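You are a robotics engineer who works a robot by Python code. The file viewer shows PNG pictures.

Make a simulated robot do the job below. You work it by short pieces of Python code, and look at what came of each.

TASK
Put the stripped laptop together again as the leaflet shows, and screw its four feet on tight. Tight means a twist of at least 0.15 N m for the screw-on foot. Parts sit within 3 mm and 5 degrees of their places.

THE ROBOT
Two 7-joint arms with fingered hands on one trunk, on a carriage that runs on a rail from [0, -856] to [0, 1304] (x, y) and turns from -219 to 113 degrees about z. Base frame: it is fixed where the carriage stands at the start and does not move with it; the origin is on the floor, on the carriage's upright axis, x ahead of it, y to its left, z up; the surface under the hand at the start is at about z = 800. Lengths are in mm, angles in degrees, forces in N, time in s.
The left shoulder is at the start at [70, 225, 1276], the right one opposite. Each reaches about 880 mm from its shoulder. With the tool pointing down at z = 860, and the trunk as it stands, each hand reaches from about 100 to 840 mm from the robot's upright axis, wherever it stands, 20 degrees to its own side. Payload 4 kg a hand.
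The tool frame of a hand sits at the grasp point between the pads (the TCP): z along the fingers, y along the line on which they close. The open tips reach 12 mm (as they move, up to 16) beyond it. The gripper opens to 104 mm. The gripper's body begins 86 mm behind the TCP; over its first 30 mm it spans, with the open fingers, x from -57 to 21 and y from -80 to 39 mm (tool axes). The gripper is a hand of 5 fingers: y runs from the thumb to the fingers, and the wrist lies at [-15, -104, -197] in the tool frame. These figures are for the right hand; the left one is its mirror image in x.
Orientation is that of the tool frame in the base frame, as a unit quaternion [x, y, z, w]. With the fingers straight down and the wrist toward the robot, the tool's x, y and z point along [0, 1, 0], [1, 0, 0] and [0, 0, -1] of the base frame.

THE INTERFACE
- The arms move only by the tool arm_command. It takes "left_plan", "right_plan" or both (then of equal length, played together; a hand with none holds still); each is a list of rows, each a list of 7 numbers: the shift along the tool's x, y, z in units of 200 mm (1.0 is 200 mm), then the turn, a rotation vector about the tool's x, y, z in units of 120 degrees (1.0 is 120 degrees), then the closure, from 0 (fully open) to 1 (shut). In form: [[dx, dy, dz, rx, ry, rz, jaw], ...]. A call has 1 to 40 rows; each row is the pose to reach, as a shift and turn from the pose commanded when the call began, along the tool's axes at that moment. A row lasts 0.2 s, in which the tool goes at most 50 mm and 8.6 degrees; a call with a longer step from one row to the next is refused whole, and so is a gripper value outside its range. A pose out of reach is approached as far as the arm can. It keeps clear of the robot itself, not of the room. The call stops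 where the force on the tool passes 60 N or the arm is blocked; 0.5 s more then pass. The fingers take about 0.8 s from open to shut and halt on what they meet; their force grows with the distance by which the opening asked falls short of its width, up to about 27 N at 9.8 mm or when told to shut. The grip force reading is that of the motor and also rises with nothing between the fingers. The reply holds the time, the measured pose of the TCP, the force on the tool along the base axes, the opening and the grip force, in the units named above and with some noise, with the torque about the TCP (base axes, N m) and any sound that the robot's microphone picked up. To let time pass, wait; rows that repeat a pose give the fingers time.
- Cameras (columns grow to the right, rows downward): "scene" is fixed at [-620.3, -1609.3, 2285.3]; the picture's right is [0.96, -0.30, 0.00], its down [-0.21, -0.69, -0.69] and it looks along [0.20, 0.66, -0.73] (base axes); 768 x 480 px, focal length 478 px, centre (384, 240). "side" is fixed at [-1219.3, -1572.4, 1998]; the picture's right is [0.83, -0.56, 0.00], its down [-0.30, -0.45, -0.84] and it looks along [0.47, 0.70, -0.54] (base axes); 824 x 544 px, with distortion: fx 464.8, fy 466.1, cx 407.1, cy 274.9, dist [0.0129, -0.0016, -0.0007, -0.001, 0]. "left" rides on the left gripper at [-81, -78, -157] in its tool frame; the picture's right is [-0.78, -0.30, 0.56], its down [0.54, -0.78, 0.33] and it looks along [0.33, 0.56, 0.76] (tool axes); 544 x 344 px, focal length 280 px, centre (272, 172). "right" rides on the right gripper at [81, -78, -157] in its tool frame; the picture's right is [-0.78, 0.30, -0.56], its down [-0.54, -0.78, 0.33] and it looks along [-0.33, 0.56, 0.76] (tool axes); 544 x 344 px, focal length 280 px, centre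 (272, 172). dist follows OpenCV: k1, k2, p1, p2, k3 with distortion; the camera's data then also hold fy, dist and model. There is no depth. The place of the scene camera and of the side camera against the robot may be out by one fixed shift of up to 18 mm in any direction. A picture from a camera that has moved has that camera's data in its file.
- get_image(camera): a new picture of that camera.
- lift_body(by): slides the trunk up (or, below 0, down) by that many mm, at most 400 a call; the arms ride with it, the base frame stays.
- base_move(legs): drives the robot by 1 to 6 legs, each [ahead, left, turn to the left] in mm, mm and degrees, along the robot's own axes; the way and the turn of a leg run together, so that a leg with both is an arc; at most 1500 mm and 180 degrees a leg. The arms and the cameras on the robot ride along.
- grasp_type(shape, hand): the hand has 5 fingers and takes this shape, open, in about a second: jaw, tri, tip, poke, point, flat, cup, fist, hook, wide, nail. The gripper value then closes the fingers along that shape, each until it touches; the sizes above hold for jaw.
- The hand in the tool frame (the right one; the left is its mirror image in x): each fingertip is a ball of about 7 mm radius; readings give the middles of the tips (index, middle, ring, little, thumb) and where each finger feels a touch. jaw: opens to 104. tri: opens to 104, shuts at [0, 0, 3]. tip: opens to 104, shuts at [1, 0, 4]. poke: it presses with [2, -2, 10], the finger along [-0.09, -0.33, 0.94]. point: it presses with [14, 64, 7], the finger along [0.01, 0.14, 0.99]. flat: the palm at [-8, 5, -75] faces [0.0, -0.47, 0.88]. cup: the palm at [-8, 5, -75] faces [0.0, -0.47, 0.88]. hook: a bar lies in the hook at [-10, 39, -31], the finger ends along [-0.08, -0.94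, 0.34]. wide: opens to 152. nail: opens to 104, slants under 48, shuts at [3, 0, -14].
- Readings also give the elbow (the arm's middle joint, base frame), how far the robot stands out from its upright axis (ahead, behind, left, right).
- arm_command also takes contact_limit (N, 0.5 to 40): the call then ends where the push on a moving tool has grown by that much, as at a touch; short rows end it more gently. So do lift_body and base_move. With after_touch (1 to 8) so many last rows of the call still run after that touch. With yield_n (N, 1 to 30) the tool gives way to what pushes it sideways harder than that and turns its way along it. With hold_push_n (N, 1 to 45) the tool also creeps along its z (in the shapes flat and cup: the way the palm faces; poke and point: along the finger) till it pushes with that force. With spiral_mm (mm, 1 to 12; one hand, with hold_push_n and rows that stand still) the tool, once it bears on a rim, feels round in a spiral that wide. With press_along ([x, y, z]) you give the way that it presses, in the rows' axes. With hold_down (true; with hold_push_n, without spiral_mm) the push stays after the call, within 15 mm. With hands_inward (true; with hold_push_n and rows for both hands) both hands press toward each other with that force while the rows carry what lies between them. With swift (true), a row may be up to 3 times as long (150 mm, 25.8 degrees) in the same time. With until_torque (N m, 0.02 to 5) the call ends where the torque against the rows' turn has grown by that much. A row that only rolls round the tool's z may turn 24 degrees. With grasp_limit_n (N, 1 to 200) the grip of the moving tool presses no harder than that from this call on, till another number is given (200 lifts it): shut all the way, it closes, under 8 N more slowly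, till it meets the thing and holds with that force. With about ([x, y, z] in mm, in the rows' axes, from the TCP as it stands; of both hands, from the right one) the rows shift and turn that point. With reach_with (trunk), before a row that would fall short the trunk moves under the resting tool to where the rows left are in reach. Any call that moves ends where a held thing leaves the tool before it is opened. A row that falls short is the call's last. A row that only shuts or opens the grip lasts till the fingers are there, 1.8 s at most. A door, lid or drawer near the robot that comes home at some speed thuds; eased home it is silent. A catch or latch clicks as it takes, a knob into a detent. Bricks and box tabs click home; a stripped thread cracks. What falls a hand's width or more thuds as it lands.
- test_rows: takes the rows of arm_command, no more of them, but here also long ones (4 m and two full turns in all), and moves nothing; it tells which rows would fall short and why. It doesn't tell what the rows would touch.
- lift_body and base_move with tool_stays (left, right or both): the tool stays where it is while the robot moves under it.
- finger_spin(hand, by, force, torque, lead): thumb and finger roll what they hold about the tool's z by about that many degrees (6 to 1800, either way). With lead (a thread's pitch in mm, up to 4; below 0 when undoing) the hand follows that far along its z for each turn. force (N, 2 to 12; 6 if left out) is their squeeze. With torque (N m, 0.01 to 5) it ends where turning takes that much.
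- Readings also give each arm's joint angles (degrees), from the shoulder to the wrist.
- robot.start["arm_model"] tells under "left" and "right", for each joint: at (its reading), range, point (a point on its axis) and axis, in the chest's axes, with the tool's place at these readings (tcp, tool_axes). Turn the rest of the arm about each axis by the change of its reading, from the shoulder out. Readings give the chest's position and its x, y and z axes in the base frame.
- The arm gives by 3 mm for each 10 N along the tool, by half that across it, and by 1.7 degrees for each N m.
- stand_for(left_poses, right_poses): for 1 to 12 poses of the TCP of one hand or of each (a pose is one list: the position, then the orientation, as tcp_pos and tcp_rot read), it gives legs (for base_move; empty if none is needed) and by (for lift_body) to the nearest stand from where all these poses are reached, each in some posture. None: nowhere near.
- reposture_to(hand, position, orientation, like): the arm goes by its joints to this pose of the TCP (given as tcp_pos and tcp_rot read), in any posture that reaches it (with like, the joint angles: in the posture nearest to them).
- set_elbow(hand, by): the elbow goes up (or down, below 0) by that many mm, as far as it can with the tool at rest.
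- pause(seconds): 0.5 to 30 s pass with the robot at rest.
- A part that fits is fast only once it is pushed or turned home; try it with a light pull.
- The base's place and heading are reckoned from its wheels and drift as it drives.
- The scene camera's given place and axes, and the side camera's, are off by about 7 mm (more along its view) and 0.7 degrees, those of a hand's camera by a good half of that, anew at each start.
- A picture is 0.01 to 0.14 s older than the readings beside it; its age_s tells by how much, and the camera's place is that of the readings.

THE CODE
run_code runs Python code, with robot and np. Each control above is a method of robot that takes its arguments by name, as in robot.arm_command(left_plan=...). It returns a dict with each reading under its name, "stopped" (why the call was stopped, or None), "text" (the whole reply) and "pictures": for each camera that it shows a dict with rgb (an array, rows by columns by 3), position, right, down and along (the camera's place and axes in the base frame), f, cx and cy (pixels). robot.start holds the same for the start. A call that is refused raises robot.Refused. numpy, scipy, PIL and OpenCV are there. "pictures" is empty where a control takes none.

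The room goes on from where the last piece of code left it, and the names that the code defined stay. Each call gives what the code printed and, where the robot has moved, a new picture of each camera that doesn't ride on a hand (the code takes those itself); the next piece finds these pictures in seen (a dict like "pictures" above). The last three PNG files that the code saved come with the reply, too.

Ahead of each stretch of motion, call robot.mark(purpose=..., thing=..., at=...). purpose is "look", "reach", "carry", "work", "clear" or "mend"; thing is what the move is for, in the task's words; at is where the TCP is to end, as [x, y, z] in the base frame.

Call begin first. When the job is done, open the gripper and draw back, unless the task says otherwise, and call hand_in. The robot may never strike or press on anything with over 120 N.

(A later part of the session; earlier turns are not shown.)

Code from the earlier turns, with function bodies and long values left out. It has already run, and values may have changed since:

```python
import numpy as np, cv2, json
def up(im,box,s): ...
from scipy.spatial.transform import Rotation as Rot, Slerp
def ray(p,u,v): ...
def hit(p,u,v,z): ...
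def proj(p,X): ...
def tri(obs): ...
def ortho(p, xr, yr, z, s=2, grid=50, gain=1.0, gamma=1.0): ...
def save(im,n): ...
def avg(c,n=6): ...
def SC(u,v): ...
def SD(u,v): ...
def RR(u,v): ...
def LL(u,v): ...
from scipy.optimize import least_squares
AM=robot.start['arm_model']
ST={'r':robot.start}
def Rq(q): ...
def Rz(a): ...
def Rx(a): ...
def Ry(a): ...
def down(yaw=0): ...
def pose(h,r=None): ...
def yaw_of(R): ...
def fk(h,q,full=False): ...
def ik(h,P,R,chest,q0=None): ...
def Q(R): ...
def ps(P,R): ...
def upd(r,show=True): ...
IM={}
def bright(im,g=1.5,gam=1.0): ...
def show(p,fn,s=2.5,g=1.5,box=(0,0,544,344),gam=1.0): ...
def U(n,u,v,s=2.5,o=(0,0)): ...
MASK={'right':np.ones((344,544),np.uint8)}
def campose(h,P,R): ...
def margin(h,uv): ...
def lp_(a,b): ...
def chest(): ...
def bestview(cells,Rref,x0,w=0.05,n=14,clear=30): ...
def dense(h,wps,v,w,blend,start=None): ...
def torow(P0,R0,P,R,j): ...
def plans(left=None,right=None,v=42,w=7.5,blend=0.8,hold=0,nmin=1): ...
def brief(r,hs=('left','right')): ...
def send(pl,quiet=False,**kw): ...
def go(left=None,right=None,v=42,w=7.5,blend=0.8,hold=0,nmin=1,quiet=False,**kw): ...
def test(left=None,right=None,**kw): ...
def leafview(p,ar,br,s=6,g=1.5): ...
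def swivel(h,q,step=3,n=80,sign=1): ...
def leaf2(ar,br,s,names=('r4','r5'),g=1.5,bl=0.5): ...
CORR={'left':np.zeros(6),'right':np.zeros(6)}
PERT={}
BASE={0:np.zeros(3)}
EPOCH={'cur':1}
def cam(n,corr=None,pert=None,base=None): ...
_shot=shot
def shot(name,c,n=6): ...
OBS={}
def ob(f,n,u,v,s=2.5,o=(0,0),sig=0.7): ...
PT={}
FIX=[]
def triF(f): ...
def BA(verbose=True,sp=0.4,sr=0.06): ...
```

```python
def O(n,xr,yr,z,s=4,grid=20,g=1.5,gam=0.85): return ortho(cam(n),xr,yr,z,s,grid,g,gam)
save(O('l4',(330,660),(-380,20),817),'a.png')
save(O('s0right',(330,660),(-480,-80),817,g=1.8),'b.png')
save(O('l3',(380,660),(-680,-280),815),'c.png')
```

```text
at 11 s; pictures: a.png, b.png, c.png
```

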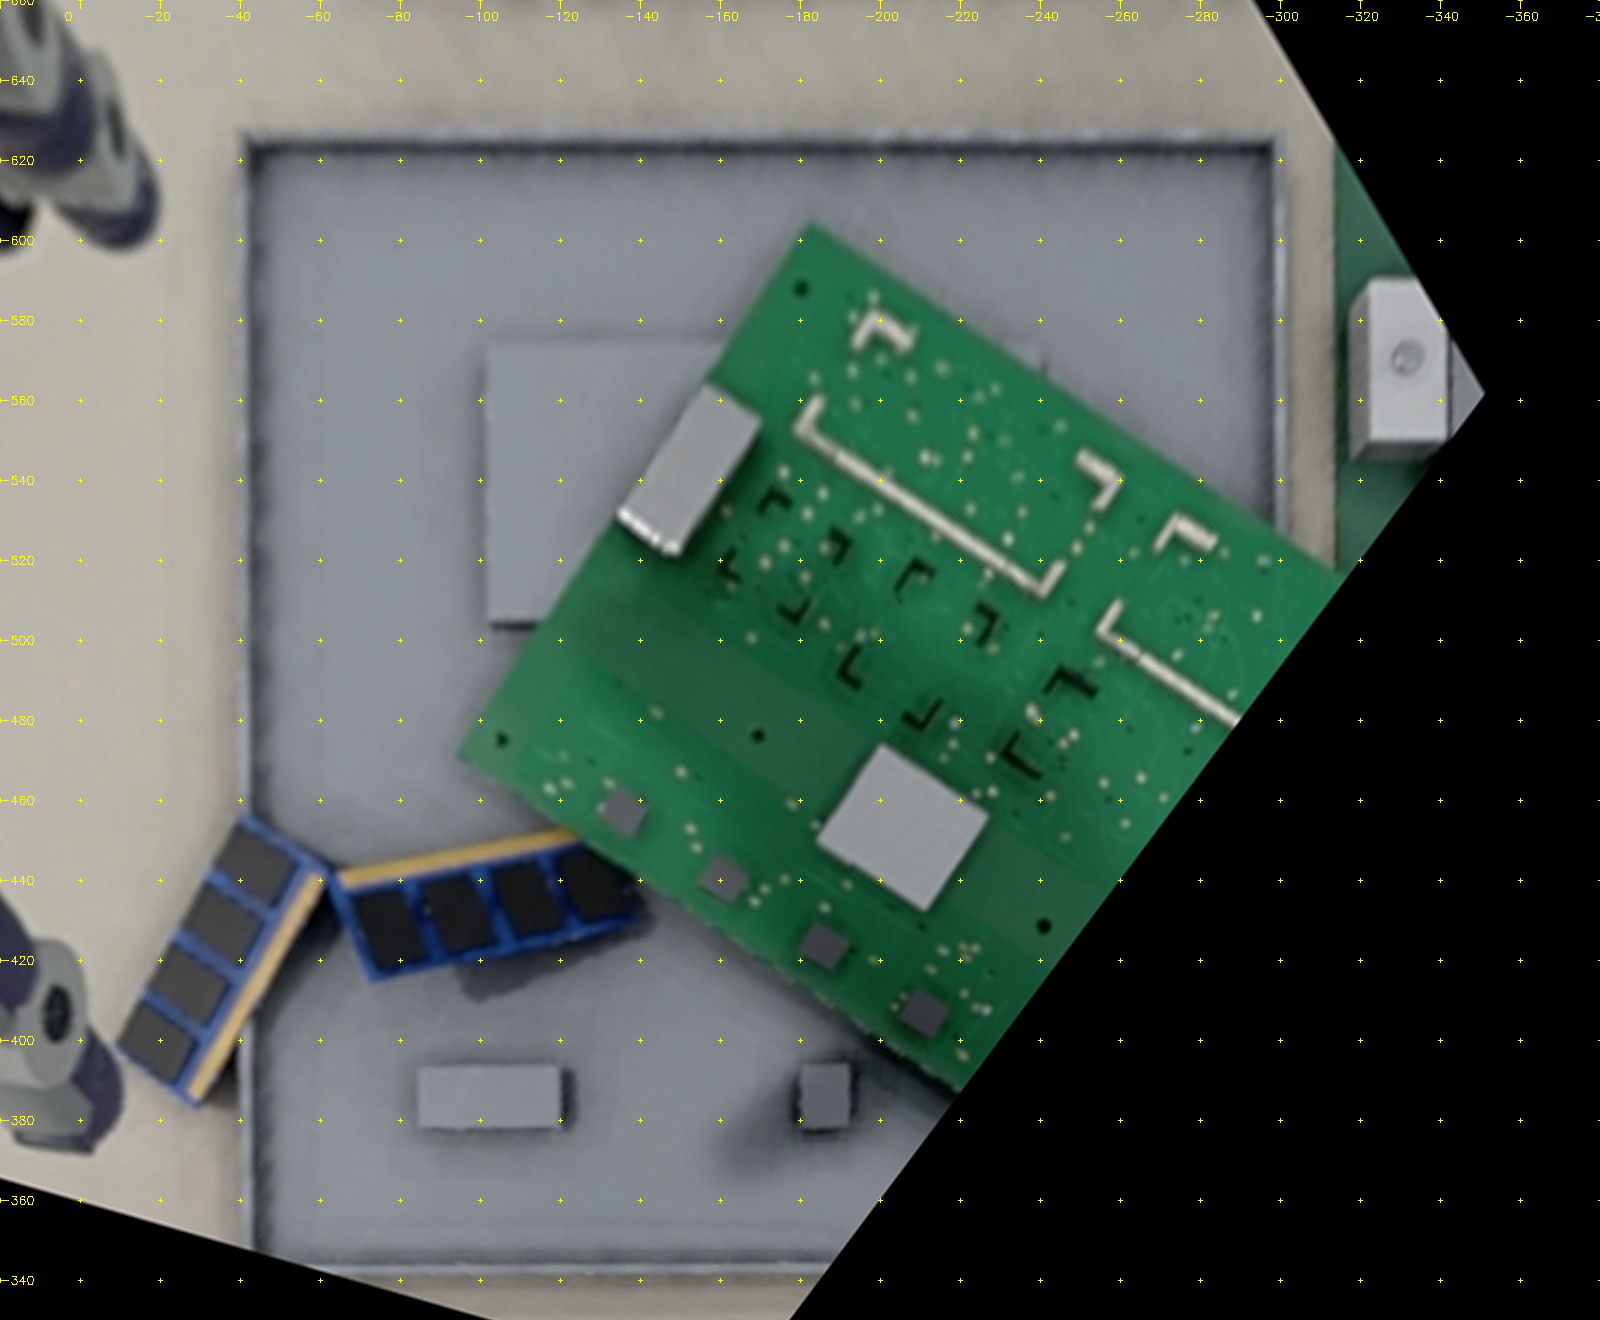

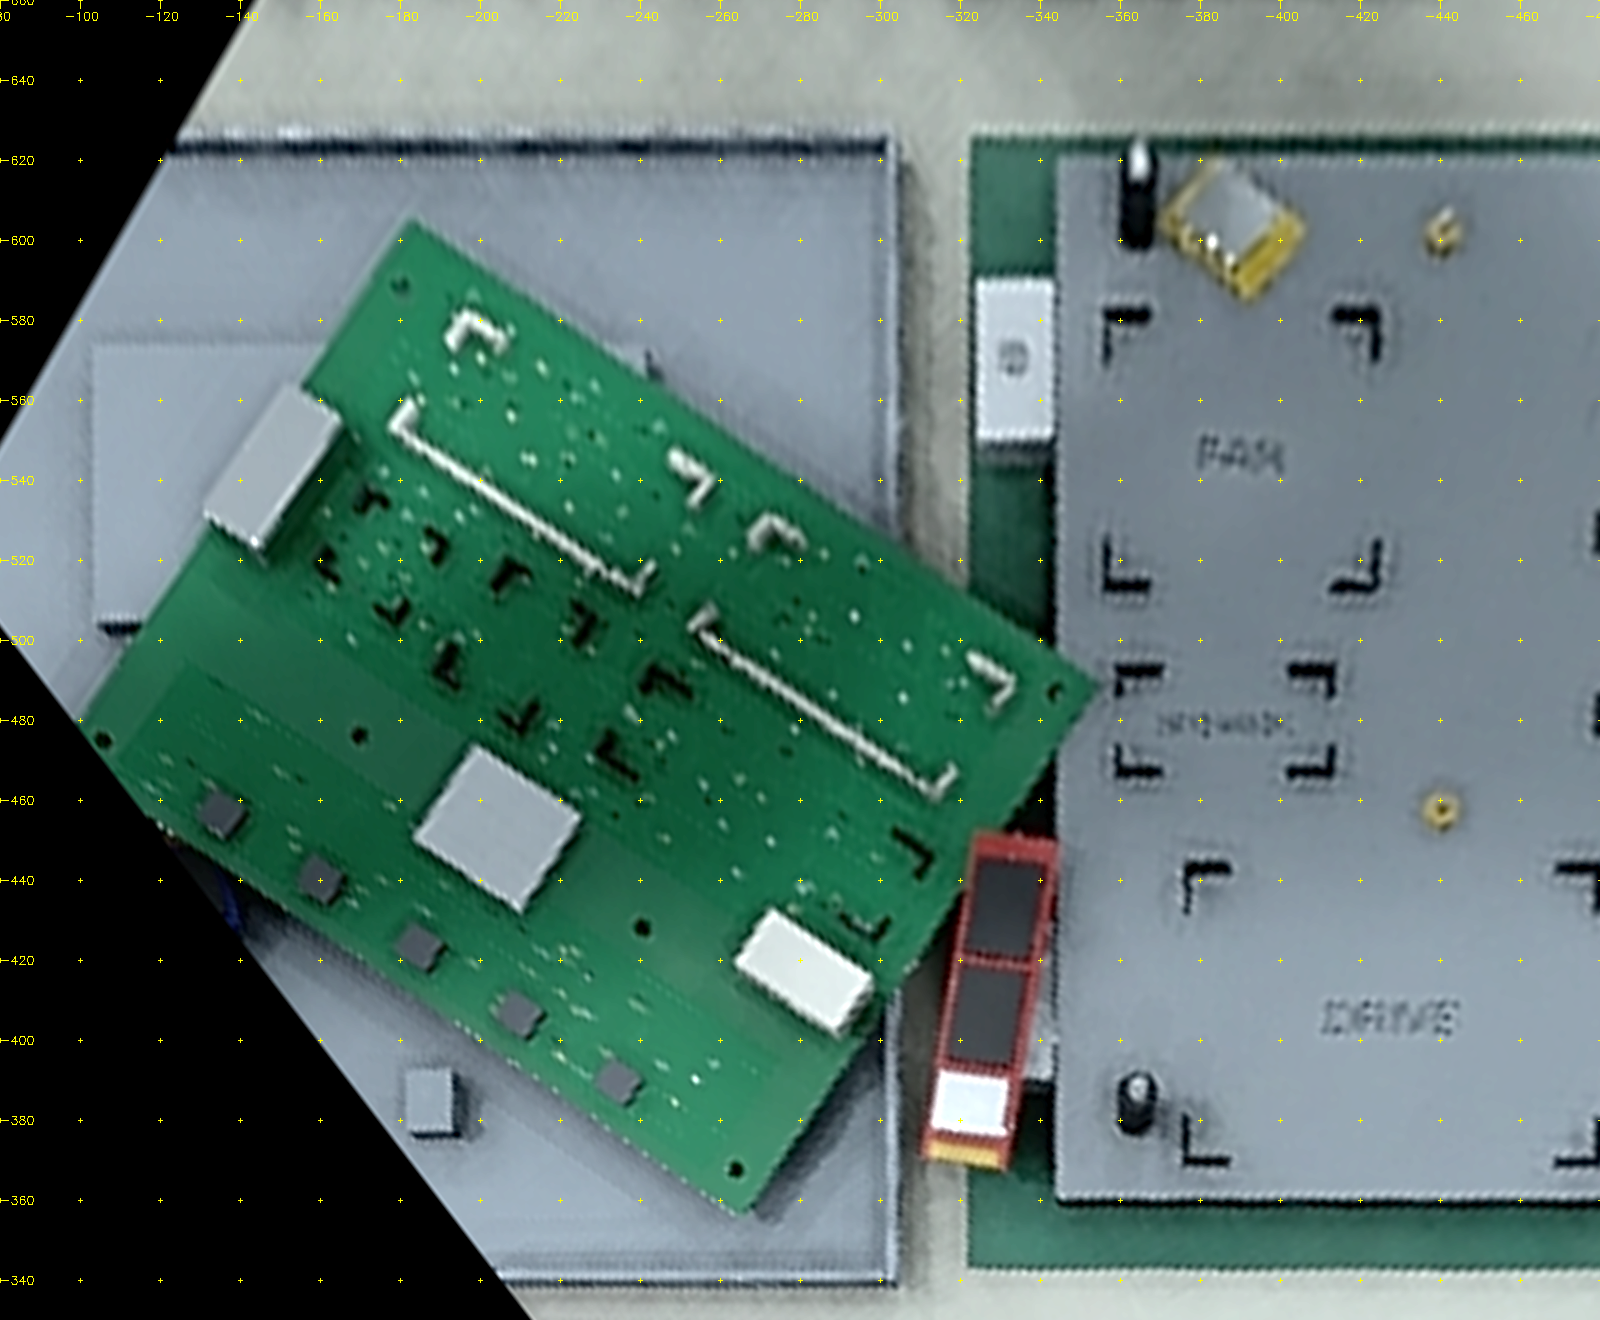

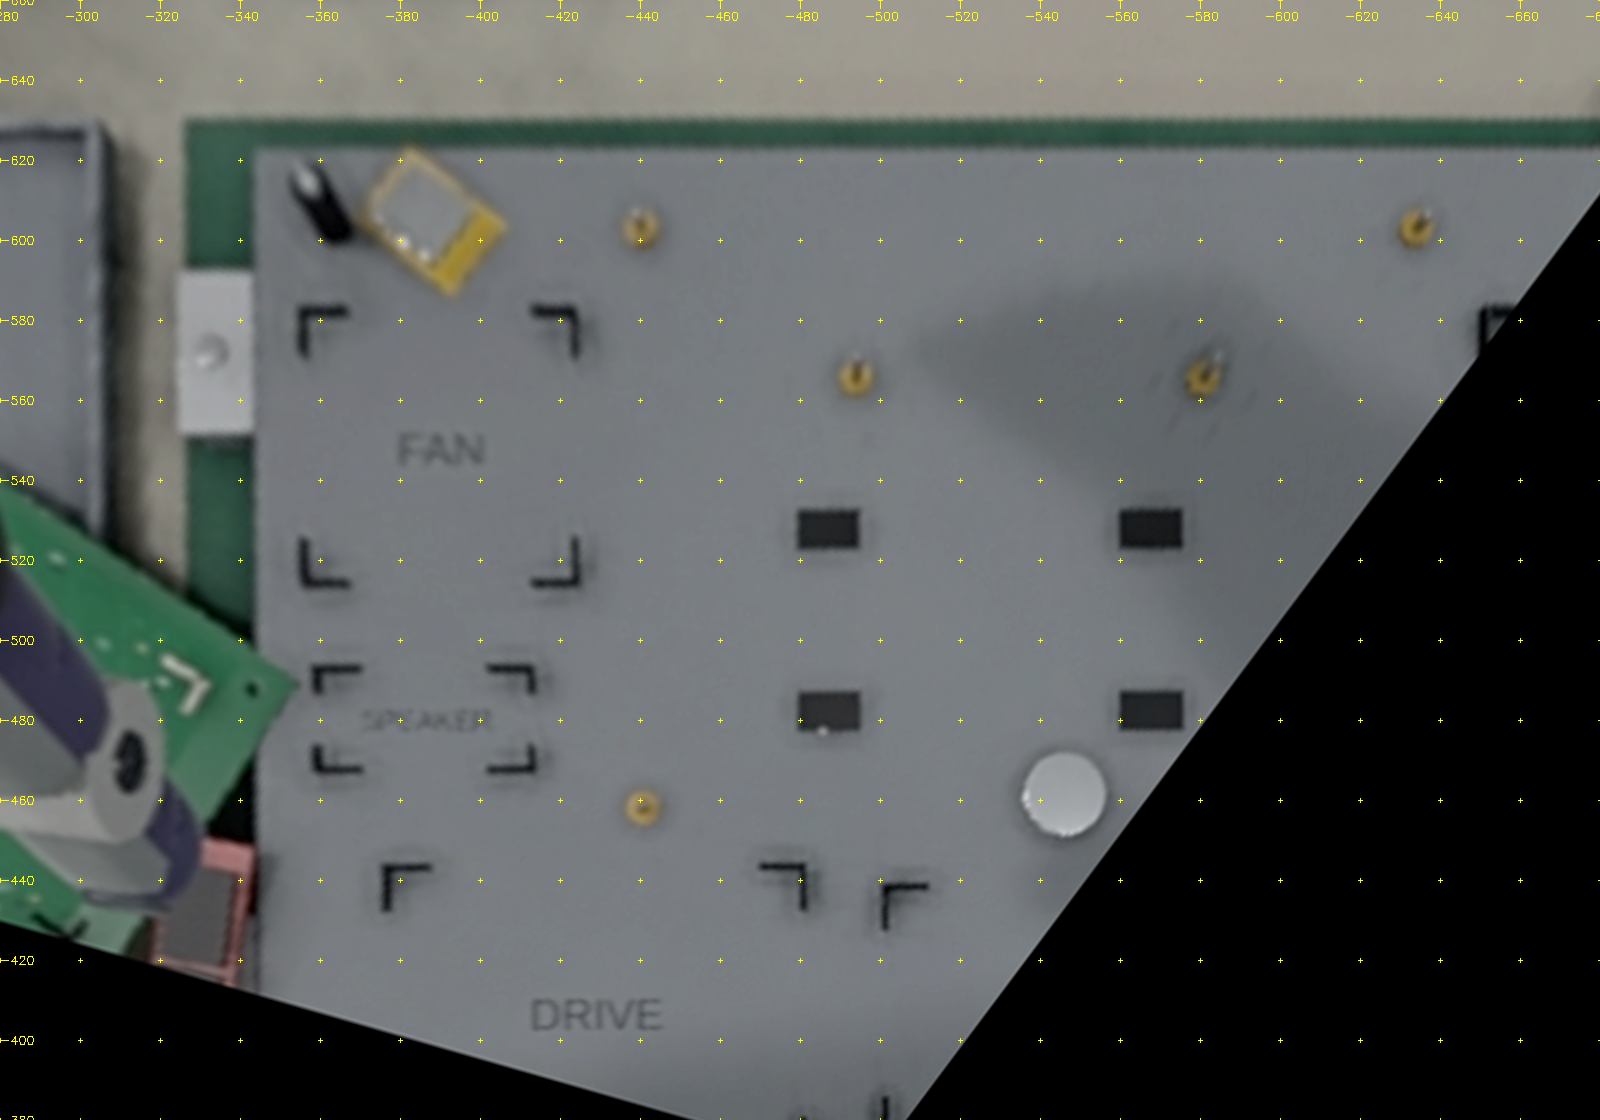

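```python
def iks(h,P,R,n=40,ch=None):
    lo,hi=np.array(AM[h]['range']).T; out=[]; ch=chest() if ch is None else ch
    for i in range(n):
        q,e=ik(h,np.array(P,float),R,ch,lo+(hi-lo)*(0.15+0.7*np.random.rand(7)))
        if e<0.5: out.append((np.min(np.minimum(q-lo,hi-q)),q))
    out.sort(key=lambda a:-a[0]); return out
def showiks(h,P,R,n=30,k=4,ch=None):
    o=iks(h,P,R,n,ch); print(h,P,'yaw',round(yaw_of(R)),len(o),'solutions')
    for m,q in o[:k]: print('   margin',round(m),np.round(q),'elbow',np.round(fk(h,q,True)[2][3]+(chest() if ch is None else ch)))
    return o
o=showiks('left',[453,-205,815],down(146.7),k=8)
o=showiks('left',[565,-537,815],down(0))
o=showiks('left',[565,-537,815],down(-180))
o=showiks('left',[453,-205,815],down(-33.3))
o=showiks('right',[461,-546,815],down(30))
o=showiks('right',[470,-640,1000],down(30))
```

```text
left [453, -205, 815] yaw 147 10 solutions
   margin 11 [  81.   47. -106.   91.  -89.  104.   12.] elbow [ 311.  -78. 1136.]
   margin 3 [ 70.  48. -90.  91. -97. 112.  11.] elbow [ 297.  -74. 1095.]
   margin 0 [ 66.  48. -84.  91. -99. 115.  11.] elbow [ 292.  -74. 1083.]
   margin 0 [106. -22. 147.  91.  22.  56. -52.] elbow [ 381. -430. 1249.]
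   margin 0 [105. -23. 145.  91.  24.  56. -54.] elbow [ 380. -436. 1244.]
   margin 0 [  66.   48.  -84.   91. -100.  115.   11.] elbow [ 292.  -74. 1081.]
   margin 0 [  66.   48.  -84.   91.   80. -115. -169.] elbow [ 292.  -74. 1081.]
   margin 0 [  66.   48.  -84.   91. -100.  115.   11.] elbow [ 292.  -74. 1081.]
left [565, -537, 815] yaw 0 21 solutions
   margin 41 [  80.   18. -106.   96.   39.  -70.   94.] elbow [ 392. -226. 1114.]
   margin 36 [  84.   17. -111.   96.   41.  -67.   97.] elbow [ 398. -233. 1136.]
   margin 34 [ 60.  19. -81.  96.  26. -81.  77.] elbow [ 355. -219. 1018.]
   margin 32 [ 55.  18. -75.  96.  23. -83.  72.] elbow [ 343. -224.  995.]
left [565, -537, 815] yaw -180 0 solutions
left [453, -205, 815] yaw -33 28 solutions
   margin 29 [ 39.  81. -65. 115.  70. -33.   3.] elbow [ 119.   20. 1130.]
   margin 29 [ 27.  80. -52. 115.  70. -35.   1.] elbow [ 113.   19. 1118.]
   margin 29 [ 39.  81. -66. 115.  70. -33.   3.] elbow [ 119.   20. 1130.]
   margin 29 [  2.  72. -20. 115.  68. -45.  -5.] elbow [  92.    7. 1067.]
right [461, -546, 815] yaw 30 23 solutions
   margin 28 [ 15.   8. -35. 116.  10. -87.  11.] elbow [ 170. -798.  854.]
   margin 28 [ 17.  11. -39. 116.  12. -86.  16.] elbow [ 184. -817.  862.]
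   margin 28 [ 17.  11. -39. 116.  12. -86.  15.] elbow [ 183. -816.  861.]
   margin 28 [ 20.  14. -42. 116.  14. -85.  19.] elbow [ 196. -833.  869.]
right [470, -640, 1000] yaw 30 22 solutions
   margin 16 [  77.   49.  -72.  128. -119.   77. -132.] elbow [  303. -1008.  1132.]
   margin 16 [  84.   50.  -80.  128. -117.   72. -129.] elbow [  302. -1012.  1158.]
   margin 16 [ 52.  37. -42. 128.  52. -96.  36.] elbow [ 300. -957. 1018.]
   margin 16 [ 53.  38. -43. 128.  53. -95.  37.] elbow [ 301. -960. 1023.]
at 11 s; pictures: none, as the robot has not moved
```

```python
_go=go
def go(left=None,right=None,v=42,w=7.5,blend=0.8,hold=0,nmin=1,quiet=False,check=True,**kw):
    pl=plans(left,right,v,w,blend,hold,nmin)
    if check:
        t=robot.test_rows(**pl)['text']
        if 'every row is in reach' not in t: raise RuntimeError('NOT MOVED: '+t)
    return send(pl,quiet,**kw)
def jpath(h,q0,q1,n=10):
    for s in np.linspace(0,1,n+1):
        q=np.array(q0)*(1-s)+np.array(q1)*s; P,R,pts=fk(h,q,True); print(np.round(q),np.round(P+chest()),'z-axis',np.round(R[:,2],1),'elbow',np.round(pts[3]+chest()))
qa,e=ik('right',np.array([570,-880,1060.]),down(15),chest(),ST['r']['right_joint angles']); print(qa,e)
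qb,e=ik('right',np.array([470,-640,990.]),down(20),chest(),[70,45,-70,125,55,-85,40]); print(qb,e)
jpath('right',qa,qb)
t=test(None,[([570,-880,1060],down(15))])
```

```text
[-24.19 143.61   2.37 103.46 -36.03  19.97 172.  ] 0.00019774792897198106
[ 69.34  44.67 -65.08 129.86  53.09 -87.43  57.1 ] 6.944067036471503e-05
[-24. 144.   2. 103. -36.  20. 172.] [ 570. -880. 1060.] z-axis [-0.  0. -1.] elbow [ 200. -965. 1420.]
[-15. 134.  -4. 106. -27.   9. 161.] [ 579. -920. 1096.] z-axis [ 0.2  0.1 -1. ] elbow [  149. -1011.  1399.]
[ -5. 124. -11. 109. -18.  -2. 149.] [ 583. -960. 1119.] z-axis [ 0.5  0.2 -0.9] elbow [  107. -1048.  1361.]
[  4. 114. -18. 111.  -9. -12. 138.] [ 583. -993. 1123.] z-axis [ 0.6  0.2 -0.8] elbow [   80. -1077.  1311.]
[ 13. 104. -25. 114.  -0. -23. 126.] [  583. -1008.  1105.] z-axis [ 0.7  0.2 -0.7] elbow [   70. -1096.  1254.]
[ 23.  94. -31. 117.   9. -34. 115.] [ 586. -995. 1071.] z-axis [ 0.7  0.2 -0.7] elbow [   80. -1104.  1198.]
[ 32.  84. -38. 119.  17. -44. 103.] [ 589. -948. 1034.] z-axis [ 0.6  0.2 -0.8] elbow [  107. -1101.  1147.]
[ 41.  74. -45. 122.  26. -55.  92.] [ 586. -873. 1005.] z-axis [ 0.5  0.2 -0.8] elbow [  150. -1087.  1108.]
[ 51.  64. -52. 125.  35. -66.  80.] [ 566. -783.  989.] z-axis [ 0.3  0.3 -0.9] elbow [  202. -1064.  1086.]
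[ 60.  55. -58. 127.  44. -77.  69.] [ 526. -699.  986.] z-axis [ 0.1  0.2 -1. ] elbow [  257. -1031.  1081.]
[ 69.  45. -65. 130.  53. -87.  57.] [ 470. -640.  990.] z-axis [ 0. -0. -1.] elbow [ 311. -990. 1096.]
8 rows: every row is in reach
right fingertips at the last pose, as now bent (base frame): [[624.0, -859.0, 1057.0], [630.0, -875.0, 1056.0], [634.0, -891.0, 1060.0], [636.0, -906.0, 1079.0], [513.0, -895.0, 1058.0]]
at 11 s; pictures: scene, side
```

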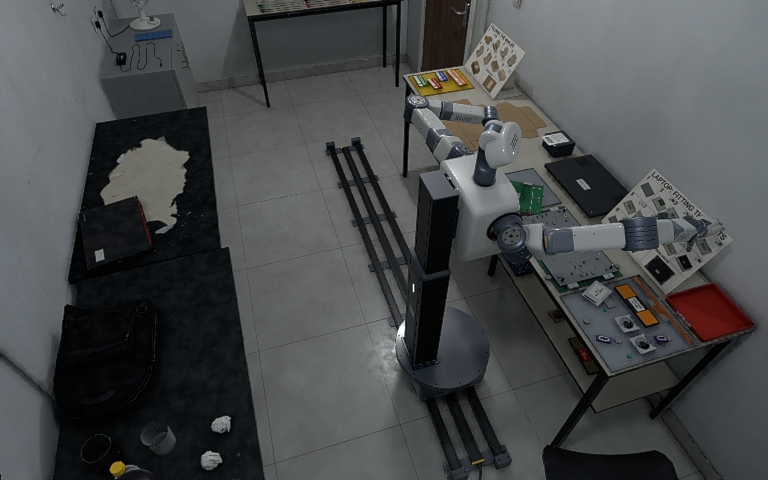

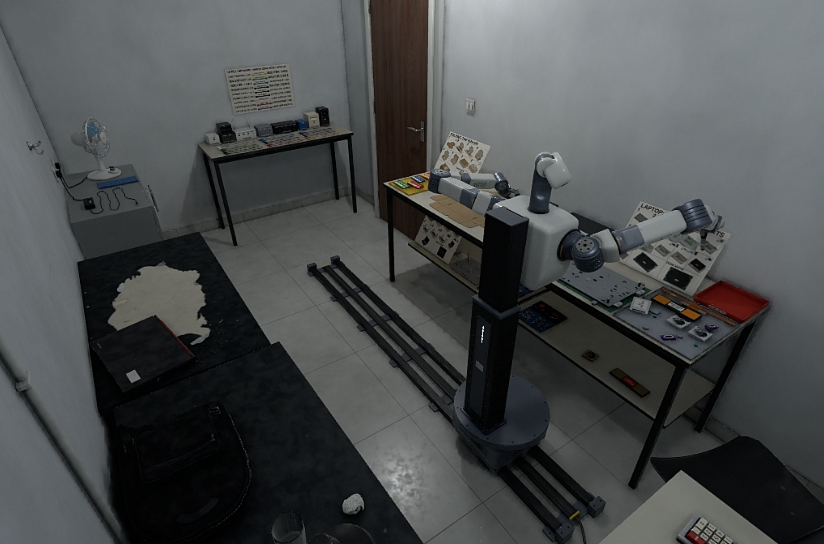

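```python
robot.mark(purpose='reach',thing='coin cell',at=[470,-650,975])
go(None,[([570,-880,1060],down(15))])
r=upd(robot.reposture_to(hand='right',position=[470,-650,975],orientation=Q(down(20)),like=[69,45,-65,130,53,-87,57]),False); brief(r,['right'])
r=upd(robot.grasp_type(shape='nail',hand='right'),False); brief(r,['right']); print(r['right_fingertips'])
shot('r6','right'); show(IM['r6'],'a.png')
```

```text
t=12.8 stopped=None
 right [ 569.3 -878.8 1060.7] yaw 15.1 tilt 0.3 F [0.3, 0.1, -0.9] T [-0.04, 0.01, 0.0] gap 103.9 grip 0.2 q [-24, 145, 0, 104, -30, 19, 167]
  | right joints allow a turn about the tool's z of: [0.0, -130.0]
t=16.7 stopped=None
 right [ 469.1 -651.1  975.7] yaw 20.4 tilt 0.2 F [-0.5, 0.1, -0.2] T [-0.02, -0.01, 0.02] gap 103.9 grip 0.1 q [65, 46, -63, 131, 51, -86, 55]
t=17.6 stopped=None
 right [ 469.5 -651.3  975.7] yaw 20.2 tilt 0.1 F [-0.5, -0.1, 0.6] T [-0.02, -0.03, 0.03] gap 103.6 grip 0.2 q [65, 46, -63, 131, 51, -86, 55]
[[0.2, 57.7, 2.9], [-9.1, -2.7, -42.5], [-24.8, -8.3, -50.2], [-37.0, -8.7, -55.7], [-0.3, -58.6, 2.7]]
at 18 s; pictures: scene, side, a.png
```

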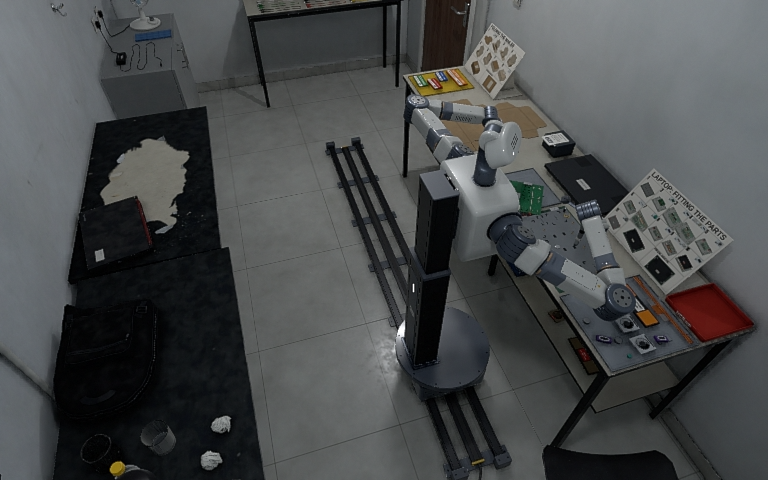

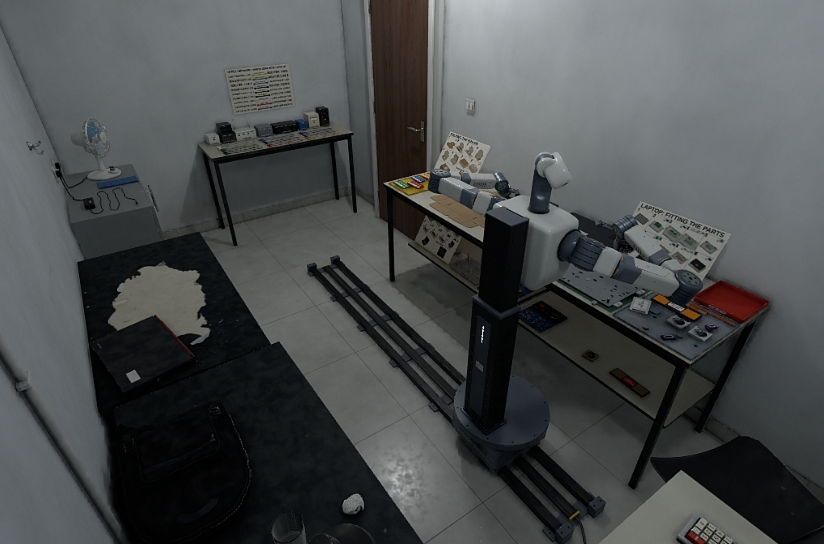

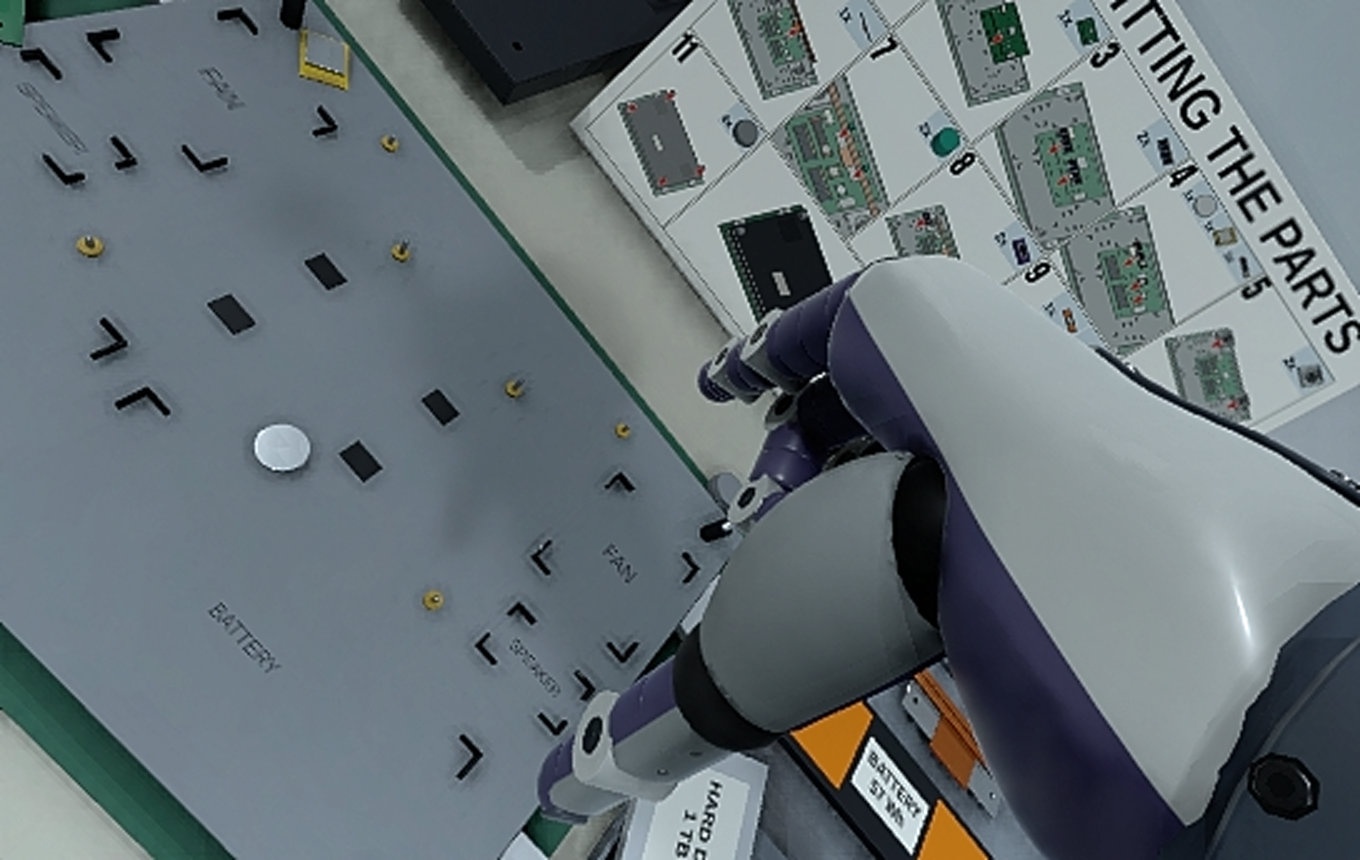

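```python
def patch(p,X,half,s=4):
    n=int(half*s); g=np.arange(-n,n+1)/s
    G=np.stack([X[0]-g[:,None]+0*g[None],X[1]-g[None]+0*g[:,None],np.full((len(g),len(g)),X[2])],-1)
    uv=proj(p,G).astype(np.float32); h=p['cam']
    ok=(margin(h,uv[::4,::4])>3).mean() if h in MASK else 1
    return cv2.remap(p['rgb'],uv[...,0],uv[...,1],cv2.INTER_CUBIC).astype(np.float32),ok
def resol(p,X):
    J=np.stack([proj(p,X+[1,0,0])-proj(p,X),proj(p,X+[0,1,0])-proj(p,X)],-1); return np.linalg.svd(J,compute_uv=False)[-1]
def subpix(m):
    _,mx,_,(c,r)=cv2.minMaxLoc(m)
    if not(0<r<m.shape[0]-1 and 0<c<m.shape[1]-1): return None
    dr=(m[r-1,c]-m[r+1,c])/(2*(m[r-1,c]-2*m[r,c]+m[r+1,c])); dc=(m[r,c-1]-m[r,c+1])/(2*(m[r,c-1]-2*m[r,c]+m[r,c+1]))
    return r+dr,c+dc,mx
def match(f,X,names,half=11,search=4,thr=0.8,s=4,ref=None,sig=0.3,keep=False):
    X=np.array(X,float); c=[]
    for n in names:
        p=cam(n); a,ok=patch(p,X,half,s)
        if ok>0.98 and resol(p,X)>0.3: c.append((resol(p,X),n))
    if ref is None:
        if len(c)<2: return []
        ref=max(c)[1]
    T=cv2.GaussianBlur(patch(cam(ref),X,half,s)[0],(0,0),s*0.6); T-=T.mean((0,1))
    o={ref:tuple(proj(cam(ref),X))+(sig,)}
    for _,n in c:
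        if n==ref: continue
        A=cv2.GaussianBlur(patch(cam(n),X,half+search,s)[0],(0,0),s*0.6)
        z=subpix(cv2.matchTemplate(A,T,cv2.TM_CCOEFF_NORMED))
        if z is None or z[2]<thr: continue
        Y=X+[search-z[0]/s,search-z[1]/s,0]; o[n]=tuple(proj(cam(n),Y))+(sig,)
    if len(o)>=2:
        if keep and f in OBS: OBS[f].update(o)
        else: OBS[f]=o
    return list(o)
names=['s0left','s0right','l1','r1','l2','r2','l3','r3','l4','r6']
save(O('r6',(340,660),(-760,-340),815,3.8,g=1.7),'a.png')
save(O('r3',(420,740),(-1060,-660),826,3.8,g=1.5),'b.png')
save(O('r2',(330,720),(-1110,-700),818,3.6,g=1.6),'c.png')
```

```text
at 18 s; pictures: a.png, b.png, c.png
```

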